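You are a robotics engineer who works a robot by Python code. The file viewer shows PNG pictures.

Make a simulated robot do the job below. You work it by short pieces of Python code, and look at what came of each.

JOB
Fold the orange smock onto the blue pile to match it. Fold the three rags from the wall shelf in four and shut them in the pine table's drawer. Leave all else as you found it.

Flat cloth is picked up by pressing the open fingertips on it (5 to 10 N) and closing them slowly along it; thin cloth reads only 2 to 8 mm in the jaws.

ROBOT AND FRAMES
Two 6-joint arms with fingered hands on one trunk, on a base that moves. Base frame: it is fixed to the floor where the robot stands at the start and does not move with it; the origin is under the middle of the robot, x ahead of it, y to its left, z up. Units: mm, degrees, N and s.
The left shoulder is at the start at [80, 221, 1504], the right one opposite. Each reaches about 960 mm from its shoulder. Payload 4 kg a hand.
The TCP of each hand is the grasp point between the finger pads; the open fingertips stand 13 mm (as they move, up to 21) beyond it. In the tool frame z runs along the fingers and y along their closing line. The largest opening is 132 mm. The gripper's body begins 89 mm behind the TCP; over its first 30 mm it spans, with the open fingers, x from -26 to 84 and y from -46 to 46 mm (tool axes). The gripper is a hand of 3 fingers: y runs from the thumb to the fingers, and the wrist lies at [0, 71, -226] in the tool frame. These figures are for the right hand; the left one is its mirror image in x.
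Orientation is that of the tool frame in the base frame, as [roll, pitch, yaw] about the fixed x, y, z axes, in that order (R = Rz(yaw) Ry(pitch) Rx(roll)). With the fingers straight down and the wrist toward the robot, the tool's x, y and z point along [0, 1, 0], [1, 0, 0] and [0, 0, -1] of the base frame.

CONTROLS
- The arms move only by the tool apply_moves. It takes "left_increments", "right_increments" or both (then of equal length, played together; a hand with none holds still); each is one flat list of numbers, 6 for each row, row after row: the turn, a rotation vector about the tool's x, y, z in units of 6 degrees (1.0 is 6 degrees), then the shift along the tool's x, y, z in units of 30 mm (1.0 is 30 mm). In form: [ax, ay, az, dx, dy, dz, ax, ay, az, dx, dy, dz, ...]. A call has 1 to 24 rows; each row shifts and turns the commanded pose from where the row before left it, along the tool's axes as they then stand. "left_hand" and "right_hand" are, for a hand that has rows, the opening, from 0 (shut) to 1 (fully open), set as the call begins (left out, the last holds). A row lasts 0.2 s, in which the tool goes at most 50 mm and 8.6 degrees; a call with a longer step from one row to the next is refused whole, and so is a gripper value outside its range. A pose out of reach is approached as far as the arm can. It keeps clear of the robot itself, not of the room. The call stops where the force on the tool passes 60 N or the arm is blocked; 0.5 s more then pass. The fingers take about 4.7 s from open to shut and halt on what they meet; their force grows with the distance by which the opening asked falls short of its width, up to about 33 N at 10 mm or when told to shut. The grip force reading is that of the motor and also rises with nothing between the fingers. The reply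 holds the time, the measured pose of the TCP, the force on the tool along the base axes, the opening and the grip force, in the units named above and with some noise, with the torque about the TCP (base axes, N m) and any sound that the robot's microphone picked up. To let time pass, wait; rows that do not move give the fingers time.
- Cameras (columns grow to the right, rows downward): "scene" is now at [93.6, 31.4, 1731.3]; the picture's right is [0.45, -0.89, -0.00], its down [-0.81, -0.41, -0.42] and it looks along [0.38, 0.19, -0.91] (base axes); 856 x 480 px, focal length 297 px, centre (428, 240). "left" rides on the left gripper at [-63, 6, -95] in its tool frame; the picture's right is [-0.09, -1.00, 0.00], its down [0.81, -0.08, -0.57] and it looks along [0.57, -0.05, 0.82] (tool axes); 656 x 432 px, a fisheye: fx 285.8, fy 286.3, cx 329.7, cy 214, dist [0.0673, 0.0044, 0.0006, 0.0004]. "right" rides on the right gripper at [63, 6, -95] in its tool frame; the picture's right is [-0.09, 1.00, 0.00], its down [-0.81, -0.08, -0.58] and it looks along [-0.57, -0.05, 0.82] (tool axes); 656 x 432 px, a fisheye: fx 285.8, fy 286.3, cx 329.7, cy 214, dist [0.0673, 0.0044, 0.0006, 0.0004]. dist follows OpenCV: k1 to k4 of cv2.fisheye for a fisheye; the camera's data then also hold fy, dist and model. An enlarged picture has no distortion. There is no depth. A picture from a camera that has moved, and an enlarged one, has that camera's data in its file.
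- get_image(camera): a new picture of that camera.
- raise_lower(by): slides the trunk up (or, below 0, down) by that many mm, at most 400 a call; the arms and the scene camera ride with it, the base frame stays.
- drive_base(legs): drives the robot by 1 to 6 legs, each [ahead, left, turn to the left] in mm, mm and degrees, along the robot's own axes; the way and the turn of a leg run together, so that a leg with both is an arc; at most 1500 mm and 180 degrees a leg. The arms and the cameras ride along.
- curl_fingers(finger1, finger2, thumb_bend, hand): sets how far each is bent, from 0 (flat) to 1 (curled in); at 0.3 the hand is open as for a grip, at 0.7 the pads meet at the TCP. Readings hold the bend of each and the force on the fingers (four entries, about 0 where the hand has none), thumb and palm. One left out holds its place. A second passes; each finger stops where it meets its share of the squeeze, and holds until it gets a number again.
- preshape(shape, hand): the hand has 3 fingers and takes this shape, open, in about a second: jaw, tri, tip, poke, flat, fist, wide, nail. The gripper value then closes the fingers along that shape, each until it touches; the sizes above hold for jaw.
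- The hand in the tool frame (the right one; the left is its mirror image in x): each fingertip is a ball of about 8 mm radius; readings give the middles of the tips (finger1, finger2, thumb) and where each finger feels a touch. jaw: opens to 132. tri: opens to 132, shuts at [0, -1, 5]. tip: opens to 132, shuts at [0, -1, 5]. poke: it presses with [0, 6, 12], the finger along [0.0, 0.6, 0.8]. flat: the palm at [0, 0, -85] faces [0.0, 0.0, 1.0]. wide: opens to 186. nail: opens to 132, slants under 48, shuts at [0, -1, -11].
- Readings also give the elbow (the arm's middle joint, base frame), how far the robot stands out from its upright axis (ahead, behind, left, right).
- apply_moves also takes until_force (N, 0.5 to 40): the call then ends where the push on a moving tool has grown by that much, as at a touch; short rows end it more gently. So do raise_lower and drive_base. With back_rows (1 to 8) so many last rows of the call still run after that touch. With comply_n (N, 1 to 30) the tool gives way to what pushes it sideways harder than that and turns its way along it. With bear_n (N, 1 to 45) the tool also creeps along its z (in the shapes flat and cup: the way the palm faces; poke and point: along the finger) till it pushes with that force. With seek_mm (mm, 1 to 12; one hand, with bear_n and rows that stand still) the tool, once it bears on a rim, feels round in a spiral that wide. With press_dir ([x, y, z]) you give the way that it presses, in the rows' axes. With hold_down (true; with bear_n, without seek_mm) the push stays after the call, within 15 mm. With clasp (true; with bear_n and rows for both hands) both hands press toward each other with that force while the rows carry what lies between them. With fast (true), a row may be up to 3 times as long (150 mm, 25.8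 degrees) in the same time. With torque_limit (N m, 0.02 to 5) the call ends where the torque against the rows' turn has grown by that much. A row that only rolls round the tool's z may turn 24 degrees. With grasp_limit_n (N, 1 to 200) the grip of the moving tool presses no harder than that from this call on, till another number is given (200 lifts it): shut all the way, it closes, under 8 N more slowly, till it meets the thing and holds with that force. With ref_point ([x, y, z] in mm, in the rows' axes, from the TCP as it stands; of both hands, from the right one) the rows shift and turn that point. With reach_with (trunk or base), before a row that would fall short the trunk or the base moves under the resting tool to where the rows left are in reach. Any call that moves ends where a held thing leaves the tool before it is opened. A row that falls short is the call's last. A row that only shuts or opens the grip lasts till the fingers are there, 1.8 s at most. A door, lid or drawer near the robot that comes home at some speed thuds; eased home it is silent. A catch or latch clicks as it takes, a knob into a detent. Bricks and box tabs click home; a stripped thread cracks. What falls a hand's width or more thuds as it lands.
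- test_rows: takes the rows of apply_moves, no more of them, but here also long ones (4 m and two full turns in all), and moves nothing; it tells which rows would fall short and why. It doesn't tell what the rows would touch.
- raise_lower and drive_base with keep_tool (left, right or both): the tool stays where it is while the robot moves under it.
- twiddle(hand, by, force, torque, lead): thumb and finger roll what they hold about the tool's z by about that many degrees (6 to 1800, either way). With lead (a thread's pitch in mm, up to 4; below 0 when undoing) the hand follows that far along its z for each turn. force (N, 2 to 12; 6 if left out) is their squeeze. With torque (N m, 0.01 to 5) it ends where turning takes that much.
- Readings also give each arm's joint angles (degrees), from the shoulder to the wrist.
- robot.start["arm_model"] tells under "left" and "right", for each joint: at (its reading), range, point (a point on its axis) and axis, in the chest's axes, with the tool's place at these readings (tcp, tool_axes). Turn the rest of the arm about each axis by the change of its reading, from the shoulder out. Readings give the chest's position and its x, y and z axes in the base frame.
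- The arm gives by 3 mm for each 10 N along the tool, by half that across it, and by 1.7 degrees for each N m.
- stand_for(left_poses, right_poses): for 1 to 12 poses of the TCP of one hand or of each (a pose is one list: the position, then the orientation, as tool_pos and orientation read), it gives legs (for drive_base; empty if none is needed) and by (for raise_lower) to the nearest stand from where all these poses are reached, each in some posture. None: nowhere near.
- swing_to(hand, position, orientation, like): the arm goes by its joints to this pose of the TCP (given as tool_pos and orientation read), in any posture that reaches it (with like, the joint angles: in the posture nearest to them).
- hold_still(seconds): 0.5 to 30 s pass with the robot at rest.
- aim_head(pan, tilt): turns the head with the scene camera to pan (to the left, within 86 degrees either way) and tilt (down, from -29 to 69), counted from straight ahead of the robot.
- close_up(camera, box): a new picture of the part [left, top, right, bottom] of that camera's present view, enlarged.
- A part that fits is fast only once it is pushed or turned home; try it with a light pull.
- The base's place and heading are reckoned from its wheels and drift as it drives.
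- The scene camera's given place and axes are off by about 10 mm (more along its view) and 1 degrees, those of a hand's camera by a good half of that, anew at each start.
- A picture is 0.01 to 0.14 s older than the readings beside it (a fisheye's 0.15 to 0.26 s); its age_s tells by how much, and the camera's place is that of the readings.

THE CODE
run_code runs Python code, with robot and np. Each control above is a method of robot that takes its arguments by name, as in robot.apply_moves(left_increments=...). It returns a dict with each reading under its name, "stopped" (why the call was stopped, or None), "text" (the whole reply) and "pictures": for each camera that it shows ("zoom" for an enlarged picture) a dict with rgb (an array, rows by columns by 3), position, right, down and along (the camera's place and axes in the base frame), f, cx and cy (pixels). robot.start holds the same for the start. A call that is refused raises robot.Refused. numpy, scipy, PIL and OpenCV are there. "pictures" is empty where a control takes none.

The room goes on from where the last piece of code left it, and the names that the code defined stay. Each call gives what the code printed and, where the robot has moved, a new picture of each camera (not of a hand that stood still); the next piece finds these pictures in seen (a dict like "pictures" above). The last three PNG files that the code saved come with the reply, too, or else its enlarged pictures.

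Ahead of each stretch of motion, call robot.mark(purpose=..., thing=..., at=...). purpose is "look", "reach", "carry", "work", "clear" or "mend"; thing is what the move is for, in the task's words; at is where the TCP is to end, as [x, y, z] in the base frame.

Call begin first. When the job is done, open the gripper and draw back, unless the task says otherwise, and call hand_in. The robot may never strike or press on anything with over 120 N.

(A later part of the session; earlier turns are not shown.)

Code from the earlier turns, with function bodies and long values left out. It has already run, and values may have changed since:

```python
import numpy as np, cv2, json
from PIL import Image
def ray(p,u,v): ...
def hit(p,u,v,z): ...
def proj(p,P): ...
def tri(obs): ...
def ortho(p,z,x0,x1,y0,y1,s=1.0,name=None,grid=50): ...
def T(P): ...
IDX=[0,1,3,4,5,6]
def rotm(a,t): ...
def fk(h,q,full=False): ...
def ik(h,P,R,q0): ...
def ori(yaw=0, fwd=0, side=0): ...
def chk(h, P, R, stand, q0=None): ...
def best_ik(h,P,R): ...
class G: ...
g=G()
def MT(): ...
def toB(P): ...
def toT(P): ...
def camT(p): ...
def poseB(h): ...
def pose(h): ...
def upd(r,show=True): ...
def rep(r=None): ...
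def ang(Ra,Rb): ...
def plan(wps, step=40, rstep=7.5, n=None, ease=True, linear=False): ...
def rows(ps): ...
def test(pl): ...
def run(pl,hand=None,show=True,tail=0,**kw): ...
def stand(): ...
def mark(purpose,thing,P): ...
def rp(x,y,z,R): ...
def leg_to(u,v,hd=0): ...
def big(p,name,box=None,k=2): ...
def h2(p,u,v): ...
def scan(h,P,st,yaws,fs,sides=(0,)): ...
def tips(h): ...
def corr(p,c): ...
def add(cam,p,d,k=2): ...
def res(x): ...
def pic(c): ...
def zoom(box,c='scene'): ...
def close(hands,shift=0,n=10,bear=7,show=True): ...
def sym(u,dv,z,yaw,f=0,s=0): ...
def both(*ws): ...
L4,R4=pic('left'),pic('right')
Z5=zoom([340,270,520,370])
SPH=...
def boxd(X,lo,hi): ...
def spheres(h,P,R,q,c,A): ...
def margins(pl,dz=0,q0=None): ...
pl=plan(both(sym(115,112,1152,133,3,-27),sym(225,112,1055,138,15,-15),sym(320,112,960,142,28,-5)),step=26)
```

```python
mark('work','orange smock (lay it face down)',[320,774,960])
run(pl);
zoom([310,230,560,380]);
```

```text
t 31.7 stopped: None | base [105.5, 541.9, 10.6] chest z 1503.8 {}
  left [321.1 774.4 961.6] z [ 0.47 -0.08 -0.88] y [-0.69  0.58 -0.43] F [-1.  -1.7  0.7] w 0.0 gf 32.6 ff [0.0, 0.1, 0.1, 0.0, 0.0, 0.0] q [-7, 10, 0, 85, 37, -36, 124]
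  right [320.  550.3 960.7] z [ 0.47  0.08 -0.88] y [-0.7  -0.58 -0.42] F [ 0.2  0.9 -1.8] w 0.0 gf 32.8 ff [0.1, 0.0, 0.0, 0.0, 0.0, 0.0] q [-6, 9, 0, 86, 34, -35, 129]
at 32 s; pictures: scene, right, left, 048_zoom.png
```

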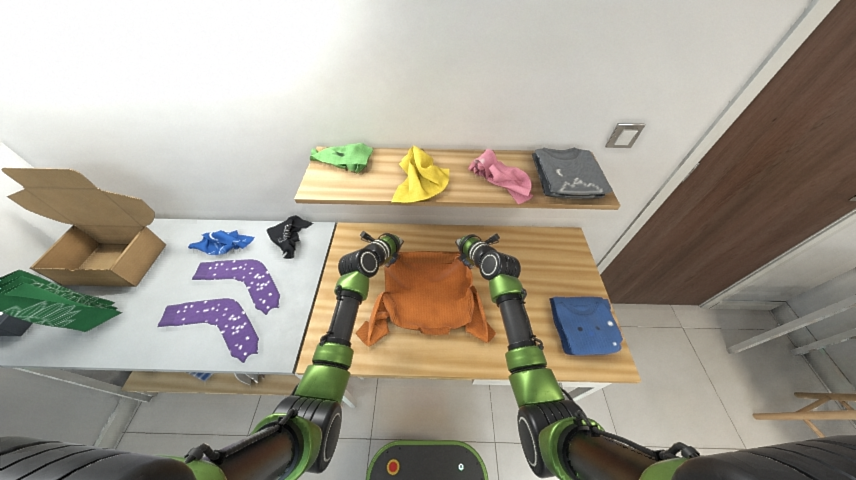

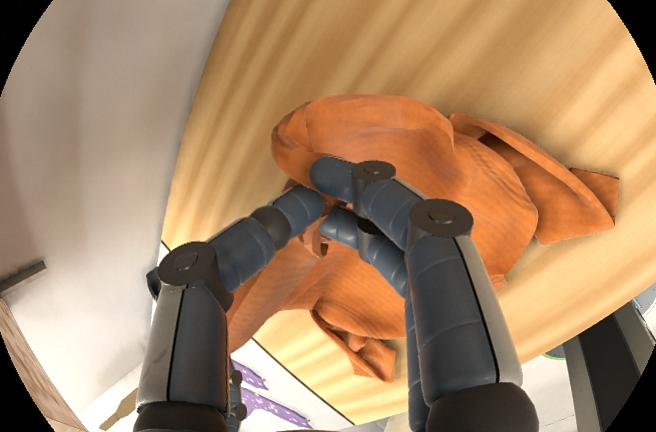

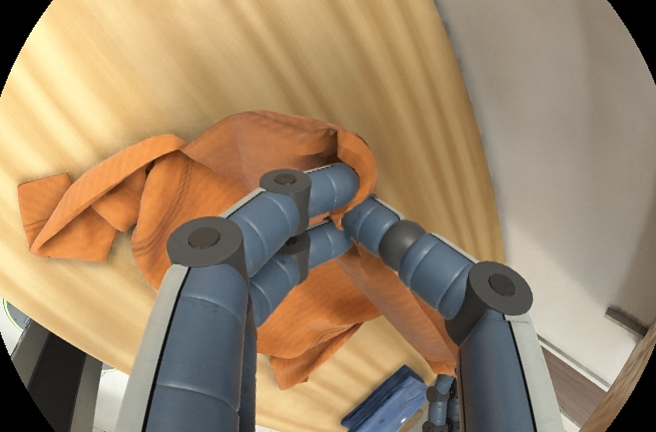

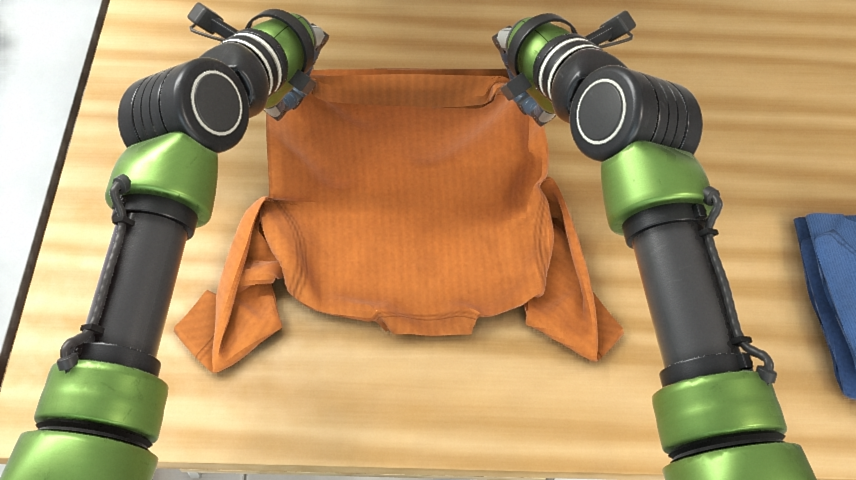

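```python
Z=zoom([310,230,560,380]);ortho(Z,765,0,620,350,1000,1.5,'o.png')
pl=plan(both(sym(425,112,868,144,35,0),sym(505,112,790,145,40,0)),step=24);margins(pl,dz=-210)
r=upd(robot.raise_lower(by=-210,keep_tool='both'))
```

```text
left margins [26, 28, 30, 32, 34, 37, 40, 44, 49, 57, 49, 40, 35] end q [-7, 41, 37, 80, -16, 74] shelf 59 table 7
right margins [24, 25, 27, 29, 31, 34, 36, 40, 45, 52, 52, 44, 39] end q [-6, 38, 41, 72, -15, 82] shelf 59 table 7
arm-arm 107
t 37.6 stopped: None | base [105.5, 541.9, 10.6] chest z 1294.6 {}
  left [321.4 774.1 962. ] z [ 0.47 -0.08 -0.88] y [-0.69  0.58 -0.43] F [-1.  -0.8  0.5] w 0.0 gf 32.9 ff [0.1, 0.0, 0.0, 0.1, 0.0, 0.0] q [-7, 18, 0, 110, 23, -65, 146]
  right [320.3 549.9 960.4] z [ 0.47  0.08 -0.88] y [-0.7  -0.58 -0.42] F [ 0.6  0.7 -1.9] w 0.0 gf 33.2 ff [0.0, 0.0, 0.0, 0.0, 0.0, 0.0] q [-6, 17, 0, 111, 21, -65, 149]
at 38 s; pictures: scene, o.png
```

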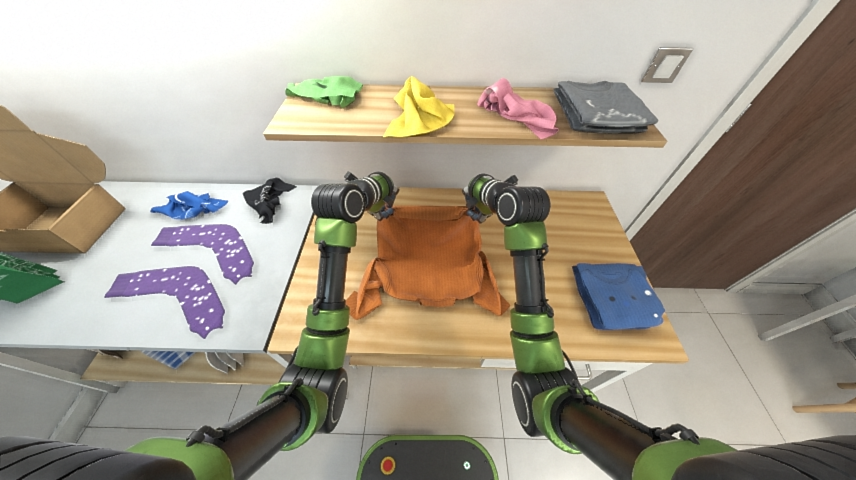

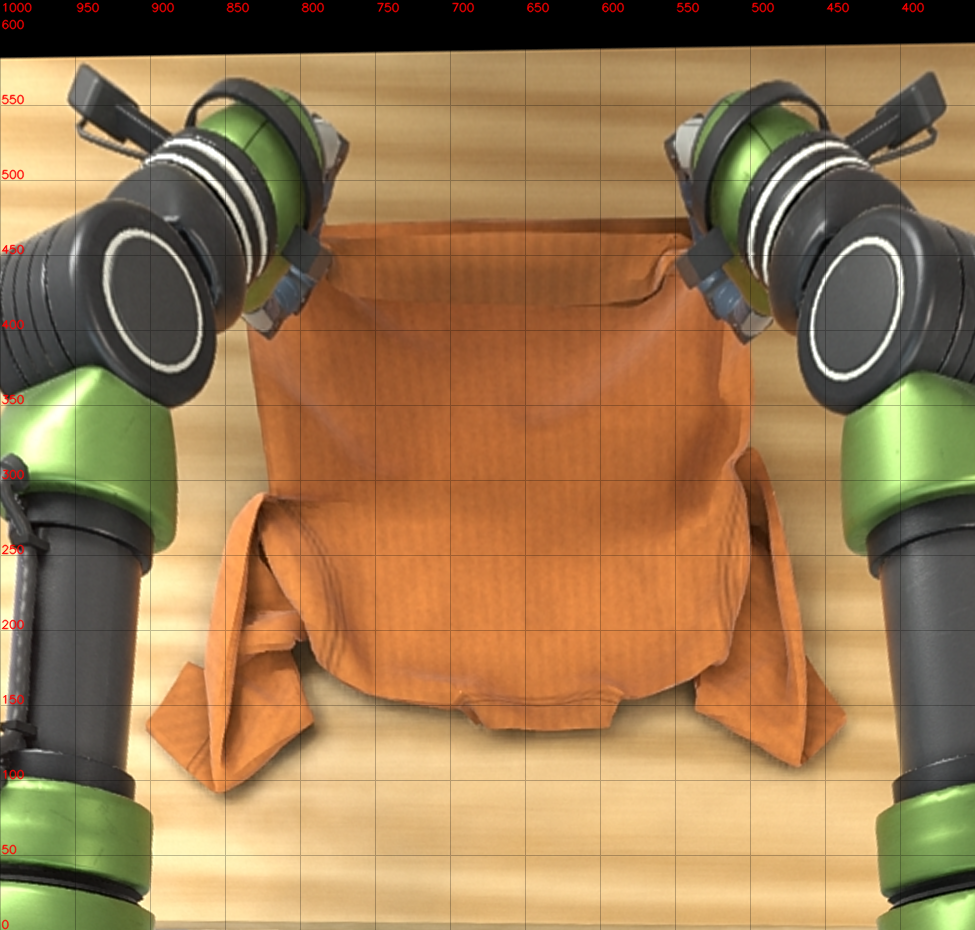

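```python
pl=plan(both(sym(425,112,872,144,32,0),sym(508,112,792,145,35,0)),step=22);margins(pl)
mark('work','orange smock (lay it face down)',[508,774,792])
run(pl);
zoom([310,190,560,340]);
```

```text
left margins [26, 27, 29, 31, 32, 34, 36, 39, 42, 46, 52, 46, 37, 31] end q [-7, 44, 34, 66, -18, 89] shelf 55 table 15
right margins [24, 25, 26, 28, 30, 31, 33, 36, 38, 42, 47, 49, 41, 36] end q [-6, 42, 39, 57, -18, 99] shelf 56 table 15
arm-arm 107
t 41.3 stopped: None | base [105.5, 541.9, 10.6] chest z 1294.6 {}
  left [509.1 774.7 789.4] z [ 0.57  0.01 -0.82] y [-0.67  0.57 -0.47] F [-1.3 -1.9  0.8] w 0.0 gf 33.1 ff [0.0, 0.0, 0.0, 0.1, 0.1, 0.0] q [-7, 44, 0, 35, 63, -18, 92]
  right [509.3 550.3 791.3] z [ 0.58 -0.   -0.82] y [-0.67 -0.58 -0.47] F [ 0.7  0.5 -2.1] w 0.0 gf 32.9 ff [0.1, 0.1, 0.0, 0.0, 0.0, 0.0] q [-6, 41, 0, 40, 55, -18, 100]
at 41 s; pictures: scene, right, left, 054_zoom.png
```

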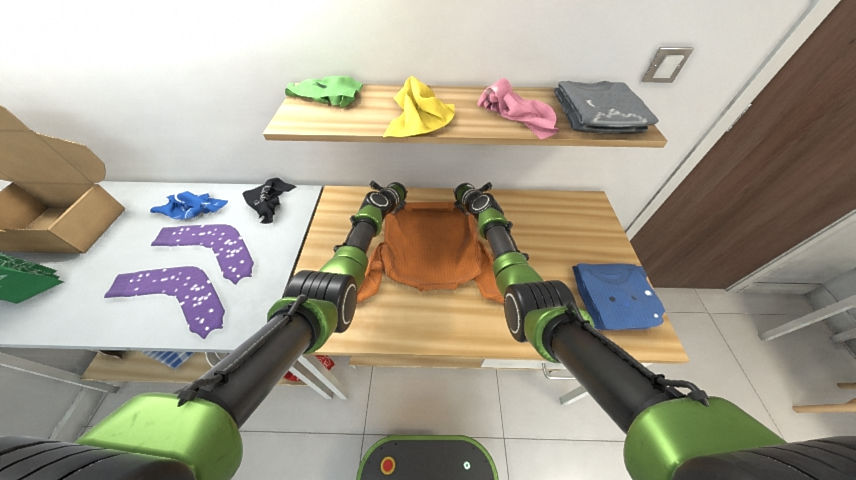

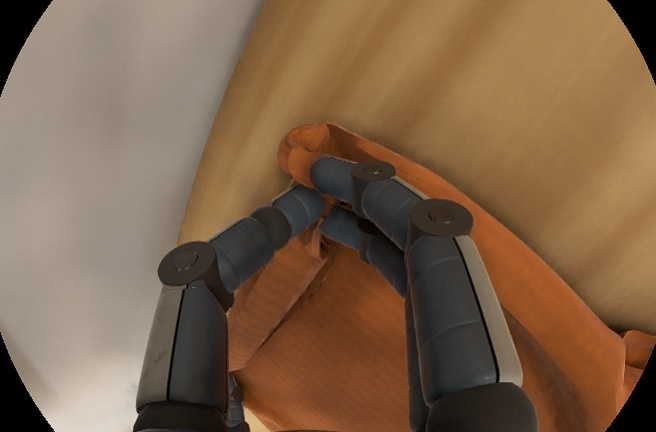

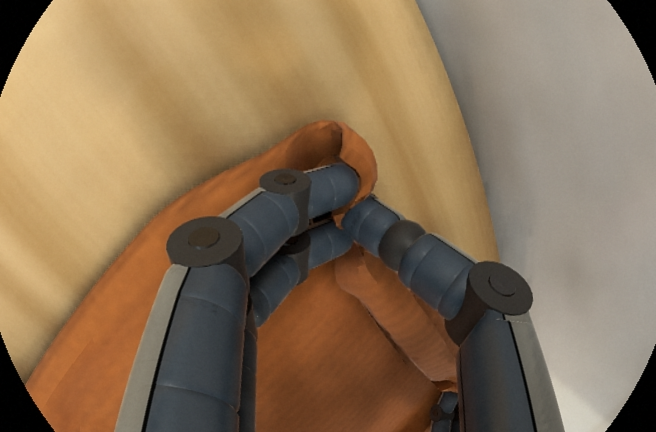

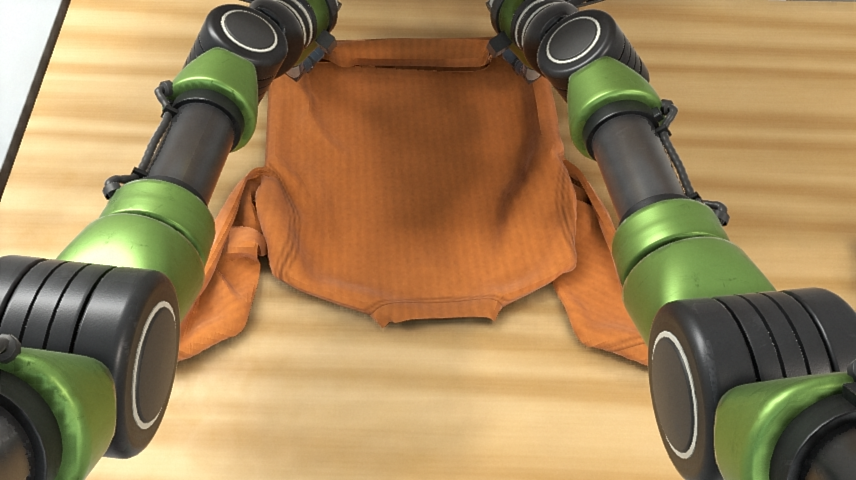

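```python
mark('clear','hem of the orange smock',[550,785,800])
pl=plan(both(sym(510,113,792,145,33,0)),n=4);run(pl,hand=0.22,show=False)
pl=plan(both(sym(545,120,793,145,40,0),sym(560,128,830,145,47,0)),step=12);margins(pl)
run(pl);
zoom([310,170,560,320]);
```

```text
left margins [25, 12, -99, -99, -99, -99, -99, -99, -99] end q [-5, 58, 7, 134, -24, 15] shelf 105 table 10
right margins [33, 27, 13, -99, -99, -99, -99, 10, 10] end q [-4, 55, 13, 131, -21, 20] shelf 108 table 10
arm-arm 112
t 45.4 stopped: None | base [105.5, 541.9, 10.6] chest z 1293.5 {}
  left [528.2 778.  791.7] z [ 0.58 -0.01 -0.81] y [-0.67  0.57 -0.48] F [-1.2 -1.1  1. ] w 29.8 gf 0.0 ff [0.0, 0.0, 0.0, 0.0, 0.1, 0.0] q [-6, 53, 0, 16, 95, -17, 59]
  right [536.6 544.5 791.7] z [ 0.6 -0.  -0.8] y [-0.65 -0.57 -0.5 ] F [ 1.  -0.2 -2.3] w 28.1 gf 0.0 ff [0.0, 0.0, 0.1, 0.1, 0.0, 0.0] q [-5, 52, 0, 19, 98, -15, 55]
at 45 s; pictures: scene, right, left, 058_zoom.png
```

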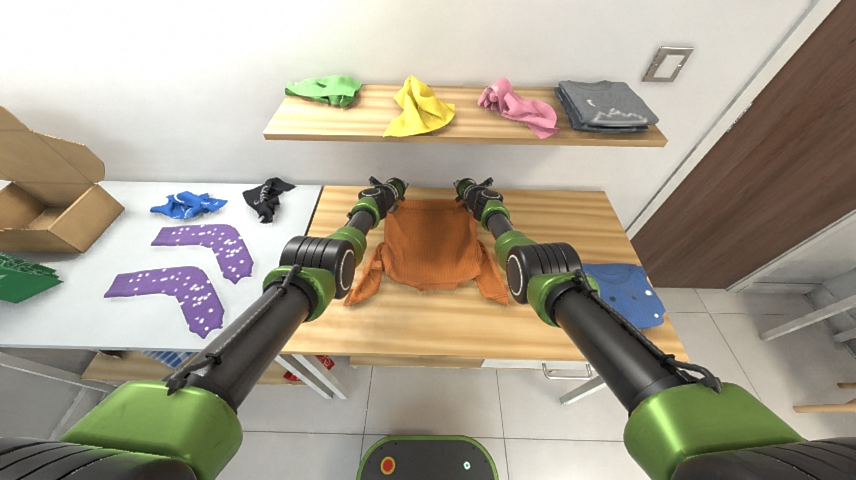

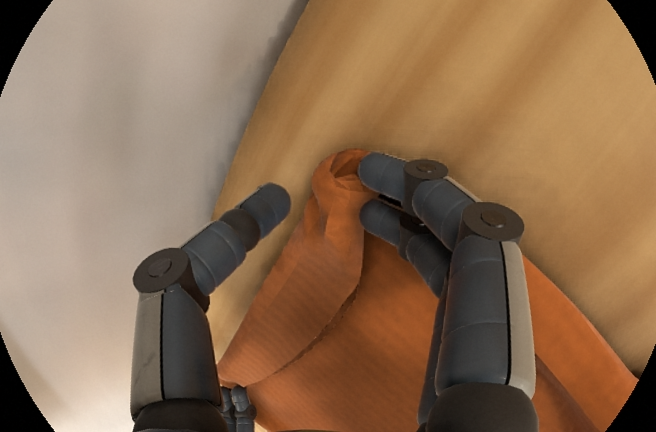

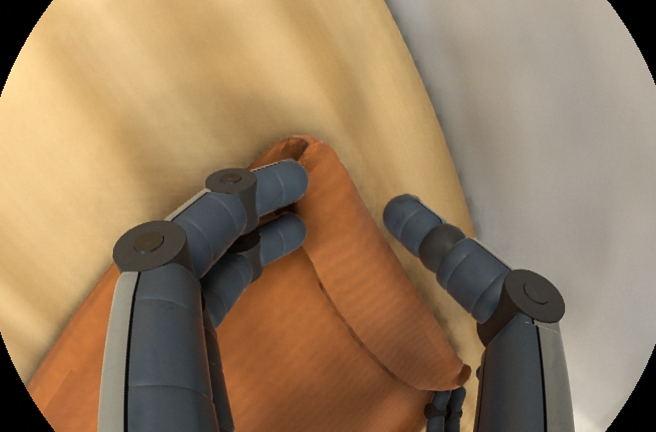

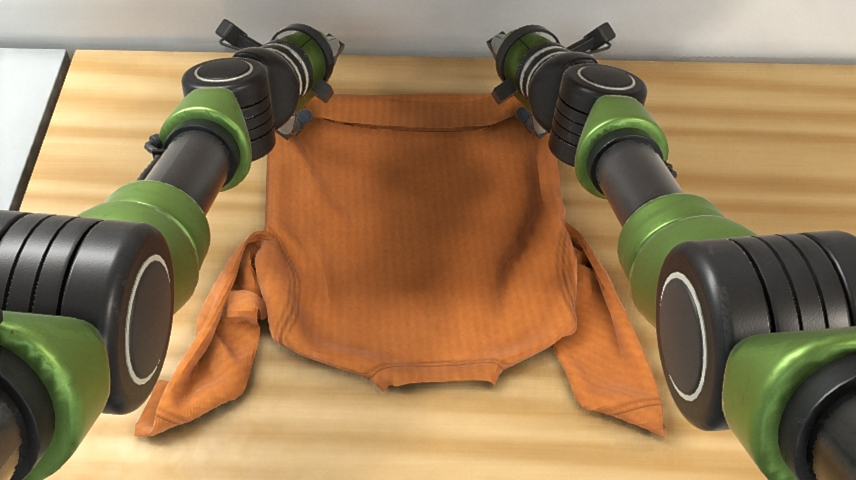

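```python
Z=zoom([320,180,540,320]);ortho(Z,765,0,620,350,1000,1.8,'o.png')
zoom([335,235,405,315]);zoom([460,235,530,315]);
```

```text
at 45 s; pictures: o.png
```

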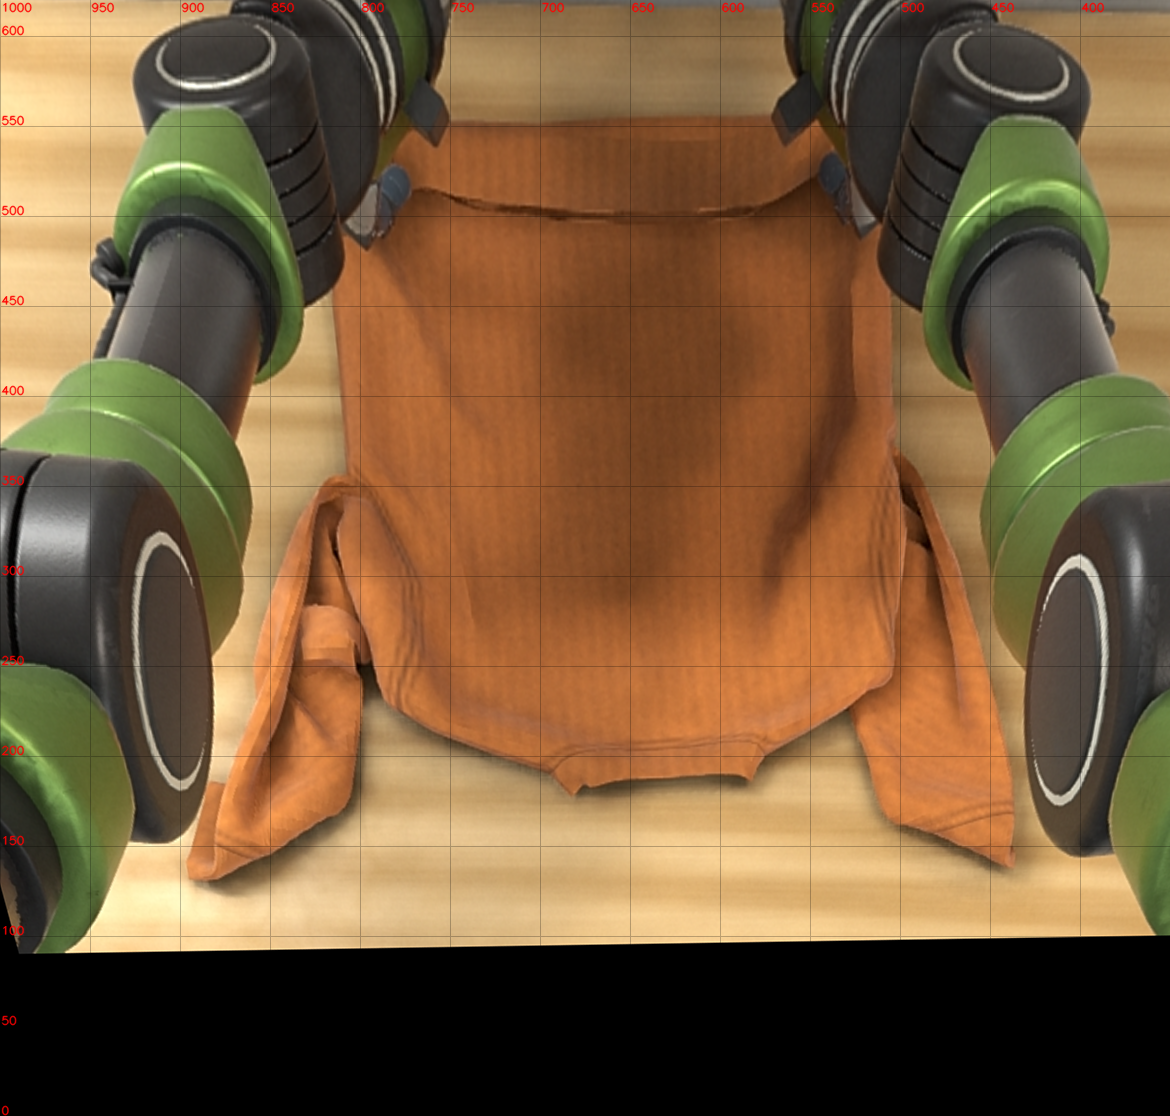

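```python
def margins(pl,dz=0,quiet=False):
    c=np.array(g.st['chest position'])+[0,0,dz];A=np.array(g.st['chest axes']).T;S={};ok=True
    for h in('left','right'):
        q=np.array(g.st[h+'_joint angles'])[IDX];o=[];cl=[];tb=[];S[h]=[];dq=0
        N=len(next(iter(pl.values())))
        ps=pl.get(h,[pose(h)]*N)
        for P,R in ps[1:]:
            q1,e,m=ik(h,A.T@(toB(P)-c),A.T@MT()@R,q);dq=max(dq,np.abs(q1-q).max());q=q1;o.append(int(m) if e<3 else -99)
            C,r=spheres(h,P,R,q,c,A);S[h].append((C,r))
            cl.append((boxd(C,(375,105,1116),(640,1065,1136))-r).min());tb.append((boxd(C,(0,0,730),(640,2200,760))-r).min())
        if h in pl:
            ok&=min(o)>=1 and min(cl)>10
            if not quiet or not ok:print(h,'margins',o,'end q',q.round().astype(int).tolist(),'shelf',int(min(cl)),'table',int(min(tb)),'dq',int(dq))
    d=[(np.linalg.norm(a[0][:,None]-b[0][None],axis=-1)-a[1][:,None]-b[1][None]).min() for a,b in zip(S['left'],S['right'])]
    if not quiet or min(d)<15:print('arm-arm',int(min(d)))
    return bool(ok and min(d)>0)
def go(wps,step=35,hand=None,n=None,rstep=7.5,linear=False,quiet=True,**kw):
    pl=plan(wps,step=step,n=n,rstep=rstep,linear=linear)
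    assert margins(pl,quiet=quiet),'path not ok'
    return run(pl,hand=hand,**kw)
wp={'left':[((495,792,850),ori(145,35)),((330,835,880),ori(148,18)),((178,855,830),ori(150,0))],'right':[((500,530,850),ori(-145,35)),((335,490,880),ori(-148,18)),((184,470,830),ori(-152,0))]}
pl=plan(wp);margins(pl);test(pl);print(toB((178,855,830)),toB((184,470,830)))
```

```text
left margins [28, 45, 51, 42, 36, 32, 28, 26, 24, 22, 21, 20, 20] end q [1, 6, 112, 20, -84, 152] shelf 57 table 28 dq 27
right margins [29, 46, 47, 39, 33, 29, 26, 23, 21, 19, 17, 16, 15] end q [0, 6, 113, 17, -83, 156] shelf 54 table 27 dq 30
arm-arm 124
13 rows: every row is in reach
left fingertips at the last pose, as now bent (base frame): [[578.0, 850.0, 826.0], [571.0, 828.0, 826.0], [618.0, 822.0, 827.0]]
right fingertips at the last pose, as now bent (base frame): [[654.0, 428.0, 825.0], [640.0, 447.0, 824.0], [684.0, 466.0, 826.0]]
[598.35829389 831.32150341 830.        ] [666.49831408 452.3519299  830.        ]
at 45 s; pictures: scene
```

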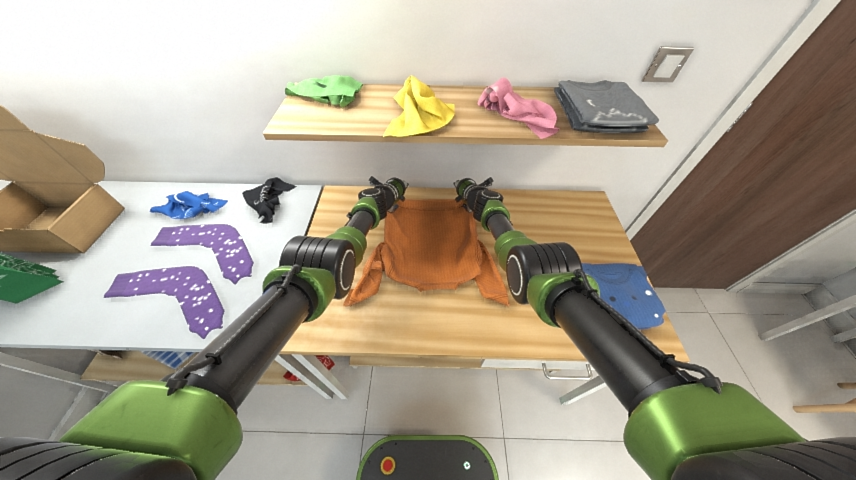

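```python
wp={'left':[((515,788,838),ori(145,37)),((330,835,880),ori(148,18)),((178,855,840),ori(150,0))],'right':[((520,534,838),ori(-145,37)),((335,490,880),ori(-148,18)),((184,470,840),ori(-152,0))]}
mark('reach','cuffs of the orange smock',[178,855,840])
go(wp,hand=0.42)
Z=zoom([320,180,540,320]);ortho(Z,765,100,620,350,1000,1.8,'o.png');
```

```text
t 49.6 stopped: None | base [105.5, 541.9, 10.6] chest z 1293.5 {}
  left [175.3 855.3 841.1] z [ 0.  0. -1.] y [-0.87  0.5  -0.  ] F [0.3 0.1 0.2] w 55.3 gf 0.1 ff [0.0, 0.0, 0.0, 0.0, 0.0, 0.1] q [1, 6, 0, 114, 20, -85, 152]
  right [182.1 469.5 839.8] z [ 0.  0. -1.] y [-0.88 -0.47 -0.  ] F [-0.7 -0.4  0.1] w 54.7 gf 0.1 ff [0.0, 0.0, 0.0, 0.0, 0.0, 0.0] q [1, 6, 0, 115, 17, -84, 156]
at 50 s; pictures: scene, right, left, o.png
```

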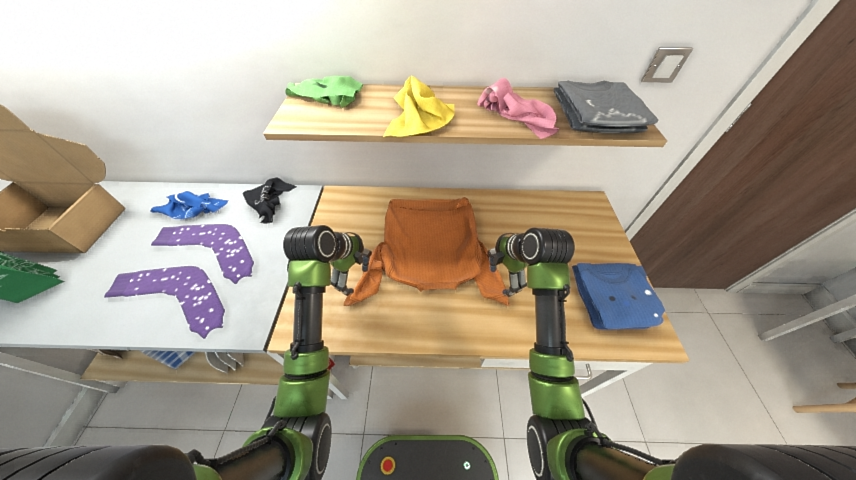

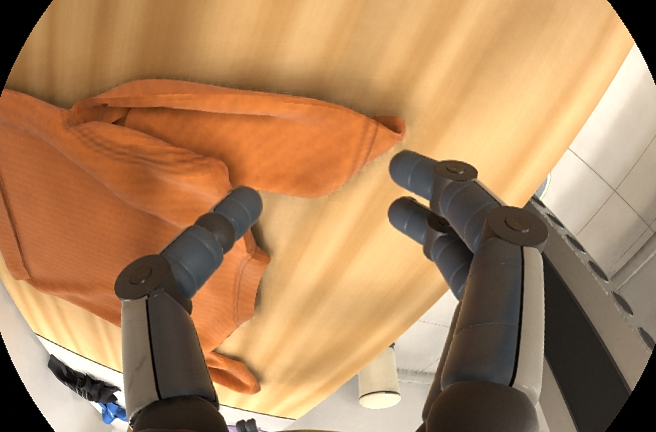

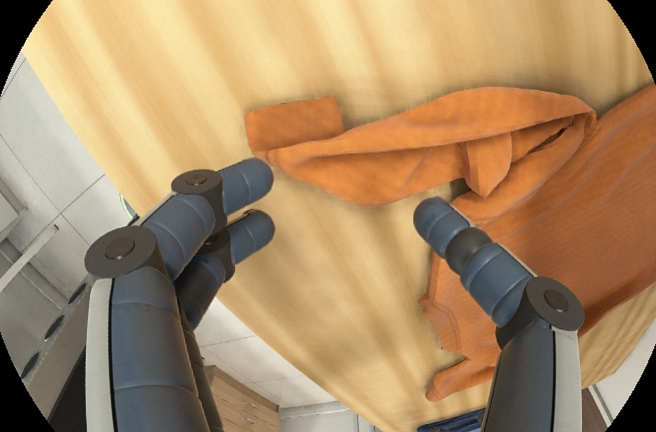

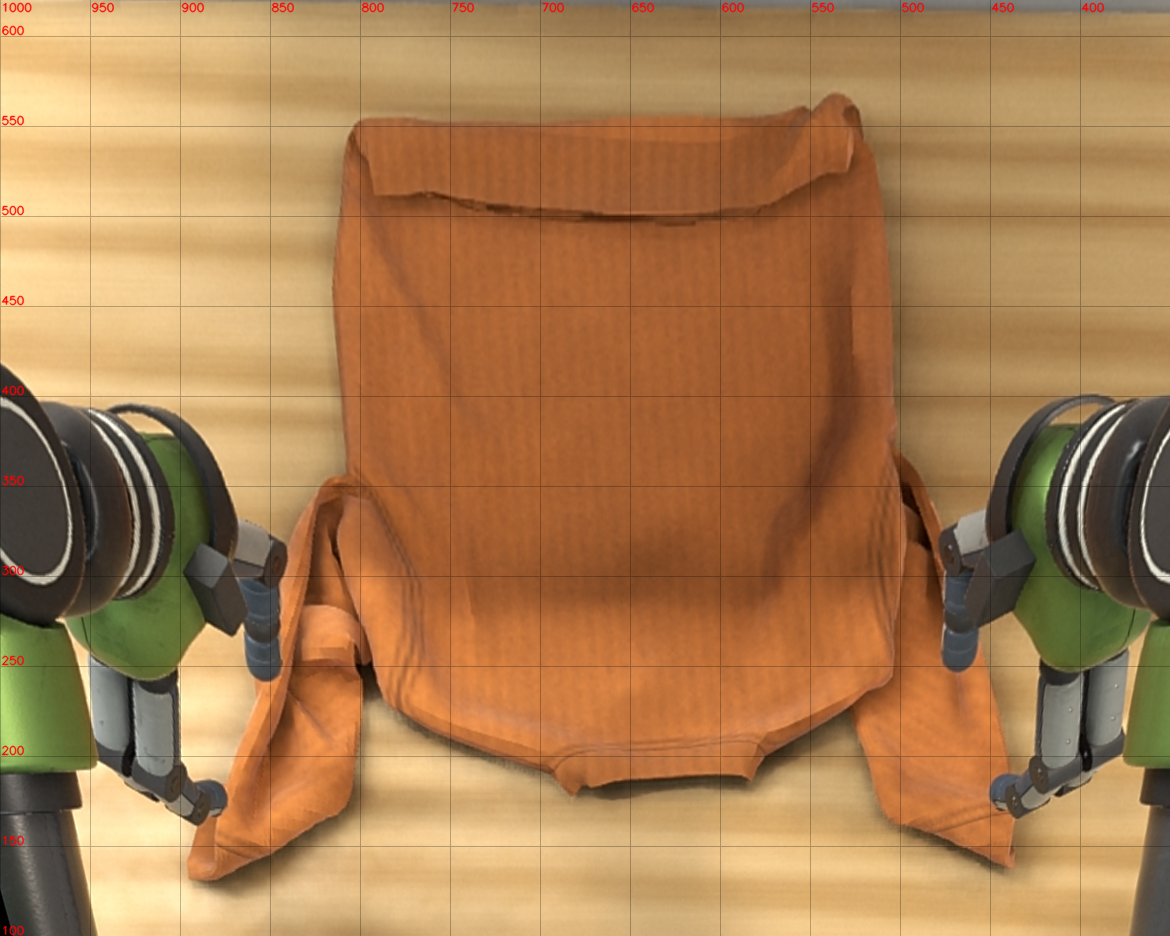

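```python
def hs(names,out='o.png'):
    ims=[np.array(Image.open(n)) for n in names];H=max(i.shape[0] for i in ims)
    Image.fromarray(np.hstack([np.pad(i,((0,H-i.shape[0]),(0,4),(0,0))) for i in ims])).save(out)
import os
def two(L,R,z,bl,br,s=3,grid=25):
    ortho(L,z,*bl,s,'/tmp/a.png',grid);ortho(R,z,*br,s,'/tmp/b.png',grid);hs(['/tmp/a.png','/tmp/b.png'])
L,R=pic('left'),pic('right')
two(L,R,766,(90,400,740,970),(90,400,370,600))
```

```text
at 50 s; pictures: a.png, b.png, o.png
```

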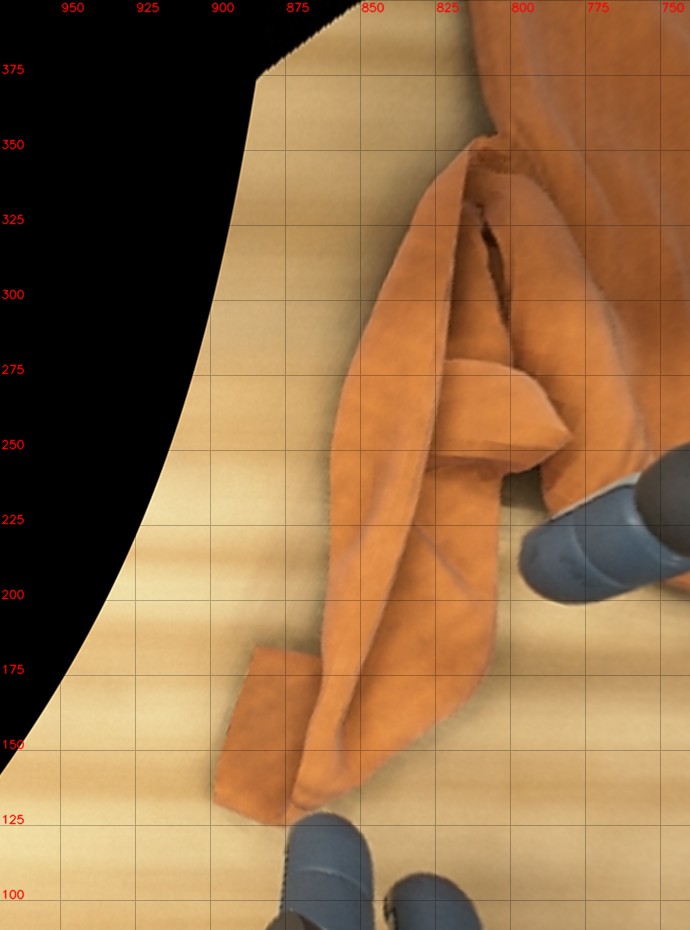

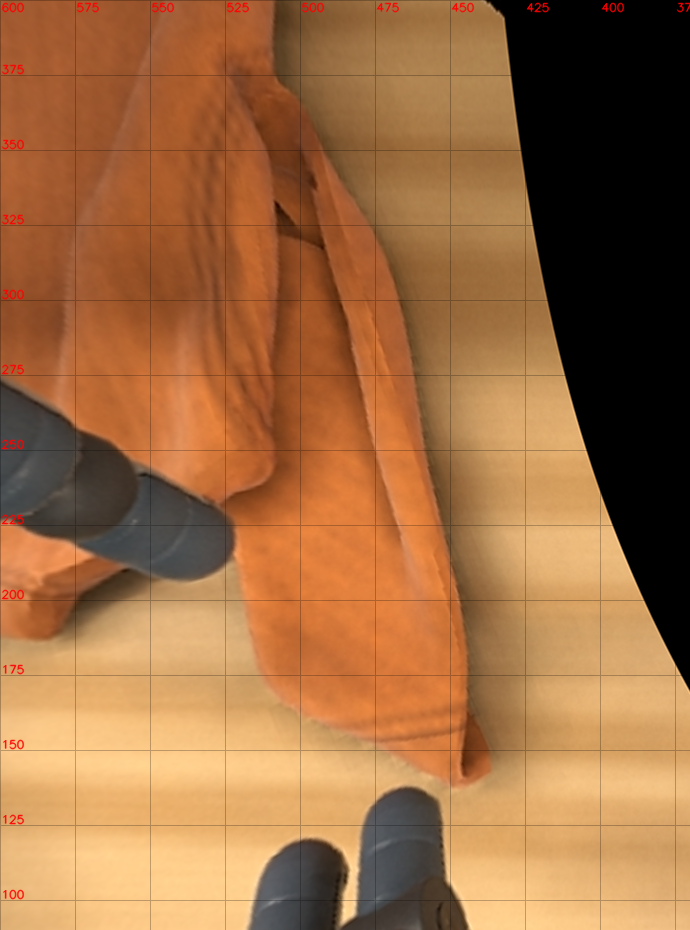

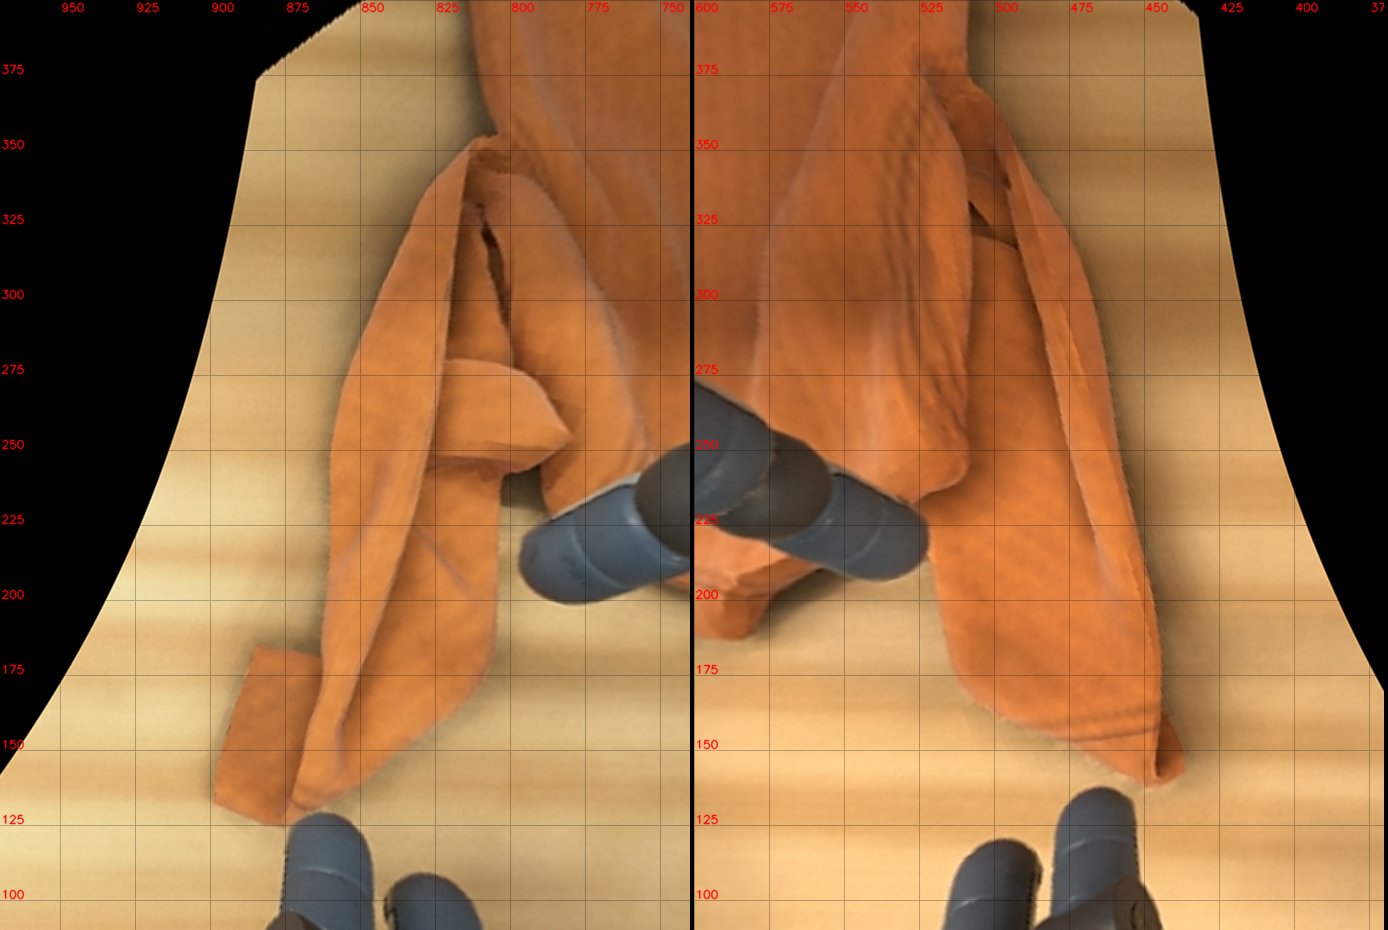

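```python
def two(L,R,z,bl,br,s=3,grid=25):
    ortho(L,z,*bl,s,'/tmp/a.bmp',grid);ortho(R,z,*br,s,'/tmp/b.bmp',grid);hs(['/tmp/a.bmp','/tmp/b.bmp'])
def press(hands,f=6,n=3,show=False):
    for i in range(4):
        r=upd(robot.apply_moves(bear_n=f,**{h+'_increments':[0]*(6*n) for h in hands}),False)
        if all(r[h+'_force'][2]>0.55*f for h in hands):break
        n=2
    if show:rep(r)
    return r
mark('reach','cuffs of the orange smock',[165,858,778])
go({'left':[((165,858,783),ori(133))],'right':[((175,468,783),ori(-145))]},step=18,show=False)
mark('work','cuffs of the orange smock (pinch)',[165,858,776])
press(['left','right'],show=True)
close(['left','right'],shift=0,n=13);
```

```text
t 53.0 stopped: None | base [105.5, 541.9, 10.6] chest z 1293.7 {}
  left [164.7 858.  776.4] z [-0.  0. -1.] y [-0.68  0.73  0.  ] F [1.  0.4 5.7] w 54.9 gf 0.0 ff [0.0, 0.1, 0.0, 0.0, 0.0, 0.0] q [4, 4, 0, 106, 31, -84, 132]
  right [175. 468. 775.] z [-0.  0. -1.] y [-0.82 -0.57  0.  ] F [-0.  -0.8  4. ] w 54.9 gf 0.0 ff [0.1, 0.0, 0.1, 0.0, 0.0, 0.0] q [2, 2, 0, 107, 23, -77, 146]
t 58.8 stopped: None | base [105.5, 541.9, 10.6] chest z 1293.5 {}
  left [165.3 858.  775.8] z [ 0. -0. -1.] y [-0.68  0.73 -0.  ] F [-0.8  0.3  7.9] w 2.3 gf 33.7 ff [0.0, 0.0, 0.0, 0.0, 0.1, 0.1] q [4, 4, 0, 106, 31, -83, 132]
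  right [175.6 467.9 773.9] z [-0.  0. -1.] y [-0.82 -0.57  0.  ] F [-0.7 -0.1  5.5] w 2.7 gf 32.7 ff [0.0, 1.4, 0.0, 0.0, 0.0, 0.0] q [2, 3, 0, 107, 23, -76, 146]
at 59 s; pictures: scene, right, left
```

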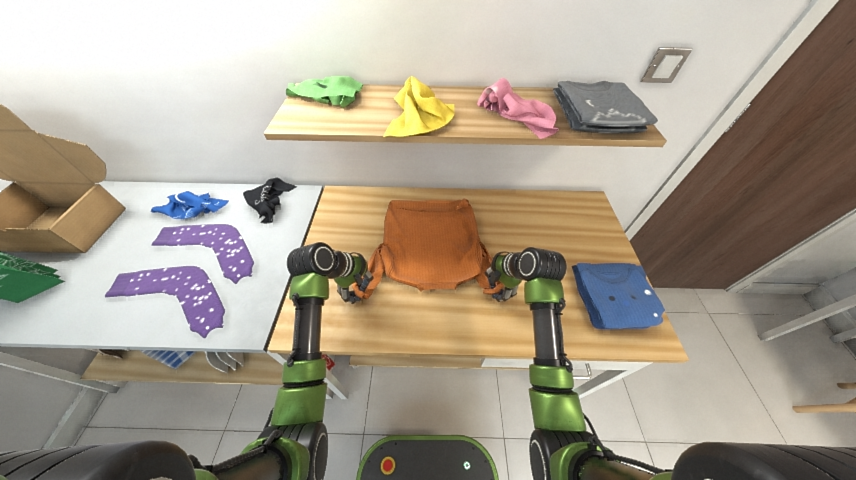

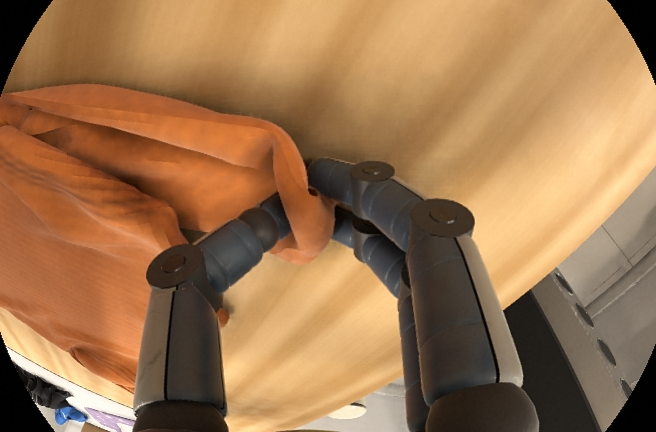

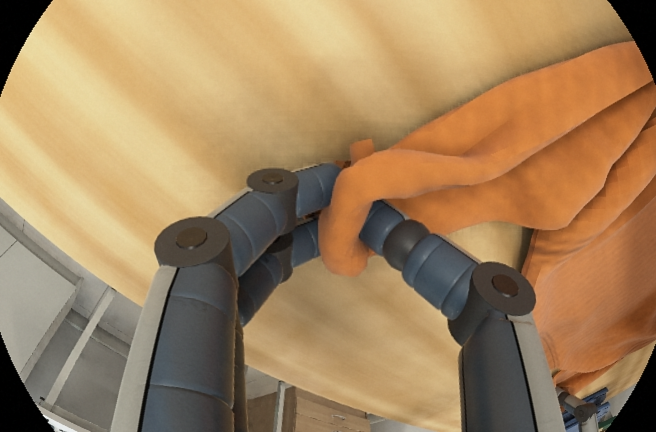

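```python
mark('work','sleeves of the orange smock (straighten)',[405,1000,815])
wp={'left':[((185,885,820),ori(130,3)),((270,975,835),ori(115,12)),((405,1003,812),ori(100,25))],'right':[((195,440,820),ori(-140,3)),((285,338,838),ori(-118,12)),((415,305,812),ori(-100,25))]}
go(wp,step=25,quiet=False)
Z=zoom([270,160,600,330]);ortho(Z,765,100,620,230,1080,1.6,'o.png');
```

```text
left margins [30, 27, 25, 24, 23, 22, 21, 21, 21, 22, 23, 25, 27, 30, 33, 34] end q [18, 40, 52, 48, -80, 69] shelf 67 table 44 dq 7
right margins [27, 29, 31, 30, 28, 27, 25, 24, 23, 24, 25, 26, 28, 31, 33, 34] end q [20, 40, 53, 48, -80, 69] shelf 61 table 42 dq 7
arm-arm 272
t 62.6 stopped: None | base [105.5, 541.9, 10.6] chest z 1293.5 {}
  left [ 404.6 1001.8  808.5] z [ 0.42 -0.   -0.91] y [-0.16  0.99 -0.07] F [-0.7 -1.4  0.2] w 2.3 gf 32.7 ff [0.0, 0.1, 0.0, 0.1, 0.0, 0.0] q [18, 39, 0, 54, 48, -81, 69]
  right [414.6 305.6 808.9] z [ 0.42 -0.   -0.91] y [-0.15 -0.99 -0.07] F [-0.3 -0.6 -1.2] w 2.3 gf 33.3 ff [0.0, 0.0, 0.0, 0.0, 0.0, 0.0] q [20, 39, 0, 54, 48, -81, 69]
at 63 s; pictures: scene, right, left, o.png
```

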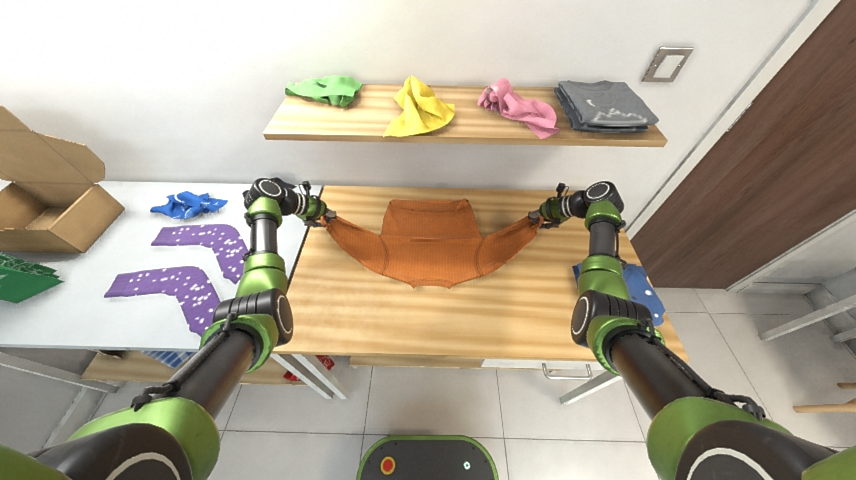

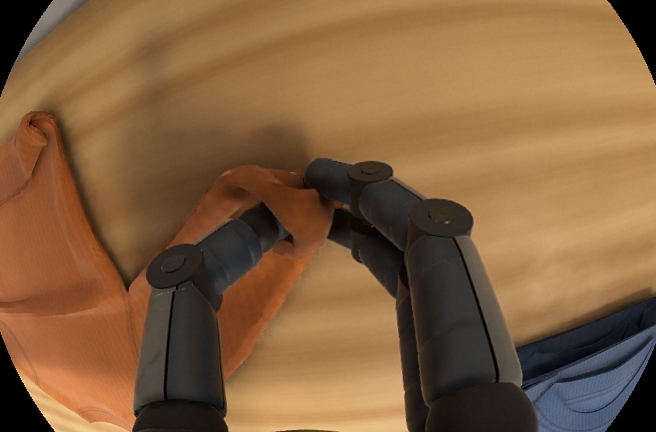

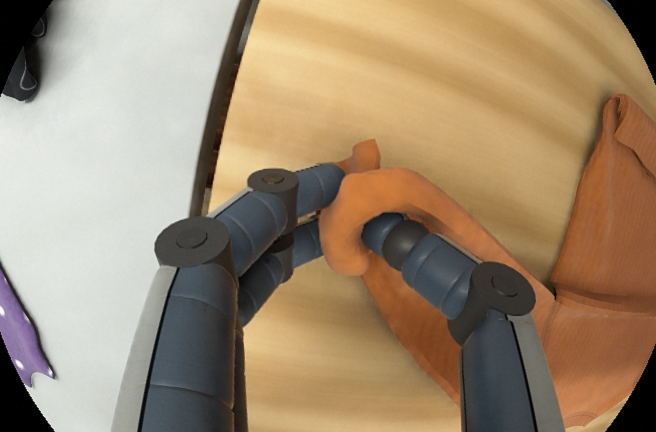

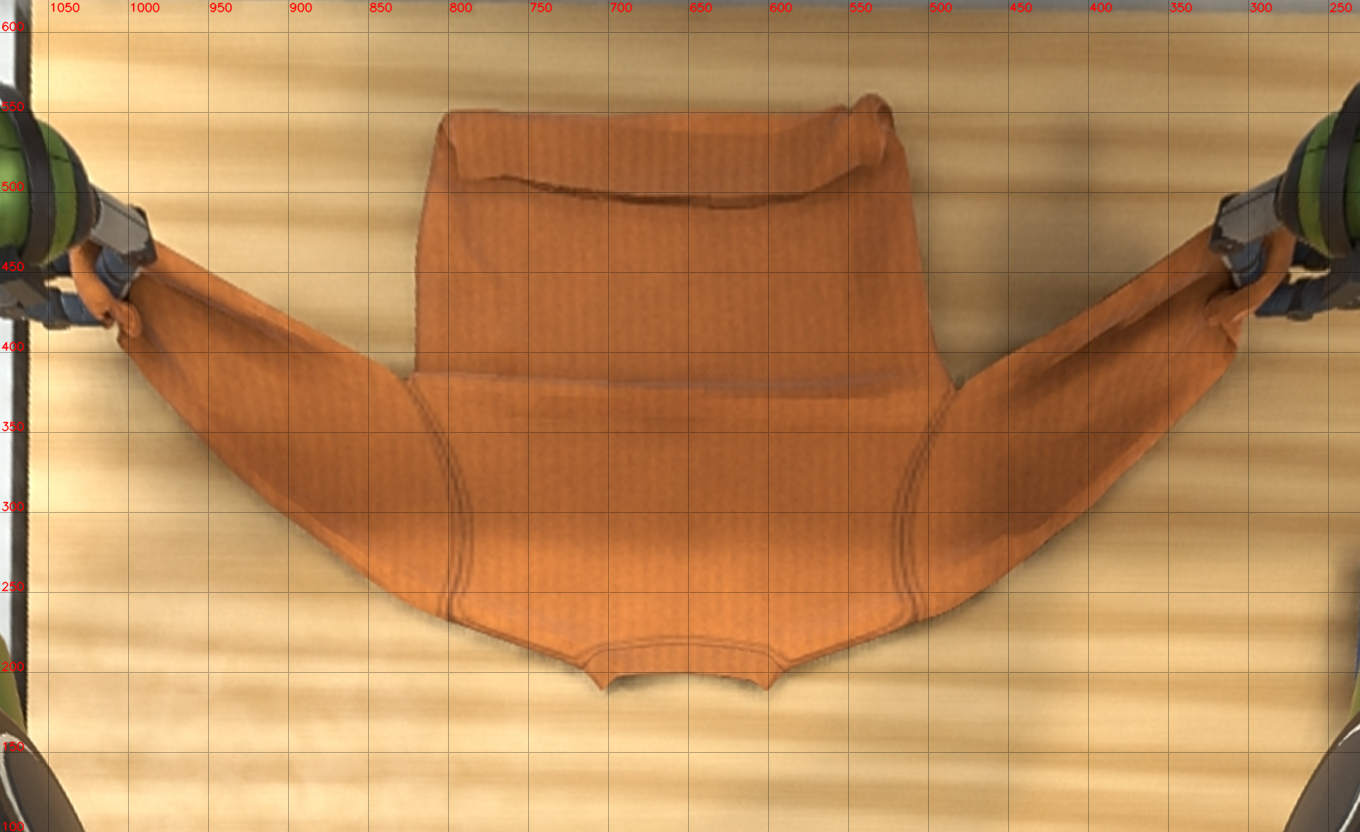

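```python
wp={'left':[((400,935,865),ori(100,34,0)),((408,810,885),ori(103,38,8)),((432,705,850),ori(110,33,18)),((450,652,797),ori(115,25,25))]}
pl=plan(wp,step=28);print(margins(pl))
```

```text
left margins [33, 33, 33, 35, 37, 39, 41, 43, 45, 48, 50, 53, 57, 57, 46, 32, 19] end q [-23, 56, 21, 5, -37, 117] shelf 52 table 35 dq 13
arm-arm 177
True
at 63 s; pictures: none, as the robot has not moved
```

```python
mark('work','left sleeve of the orange smock (fold in)',[450,652,797])
run(pl)
Z=zoom([270,160,600,330]);ortho(Z,765,100,620,230,1080,1.6,'o.png');
```

```text
t 66.8 stopped: None | base [105.5, 541.9, 10.6] chest z 1293.5 {}
  left [452.5 650.9 795.4] z [ 0.43  0.38 -0.82] y [-0.38  0.9   0.22] F [-0.1 -1.   1.1] w 2.7 gf 33.0 ff [0.1, 0.0, 0.0, 0.0, 0.0, 0.0] q [-23, 55, 0, 22, 4, -37, 117]
  right [414.5 304.9 808.4] z [ 0.42 -0.   -0.91] y [-0.16 -0.99 -0.07] F [-0.  -0.1 -1.6] w 2.3 gf 32.6 ff [0.0, 0.0, 0.0, 0.1, 0.2, 0.0] q [20, 39, 0, 55, 48, -81, 70]
at 67 s; pictures: scene, left, o.png
```

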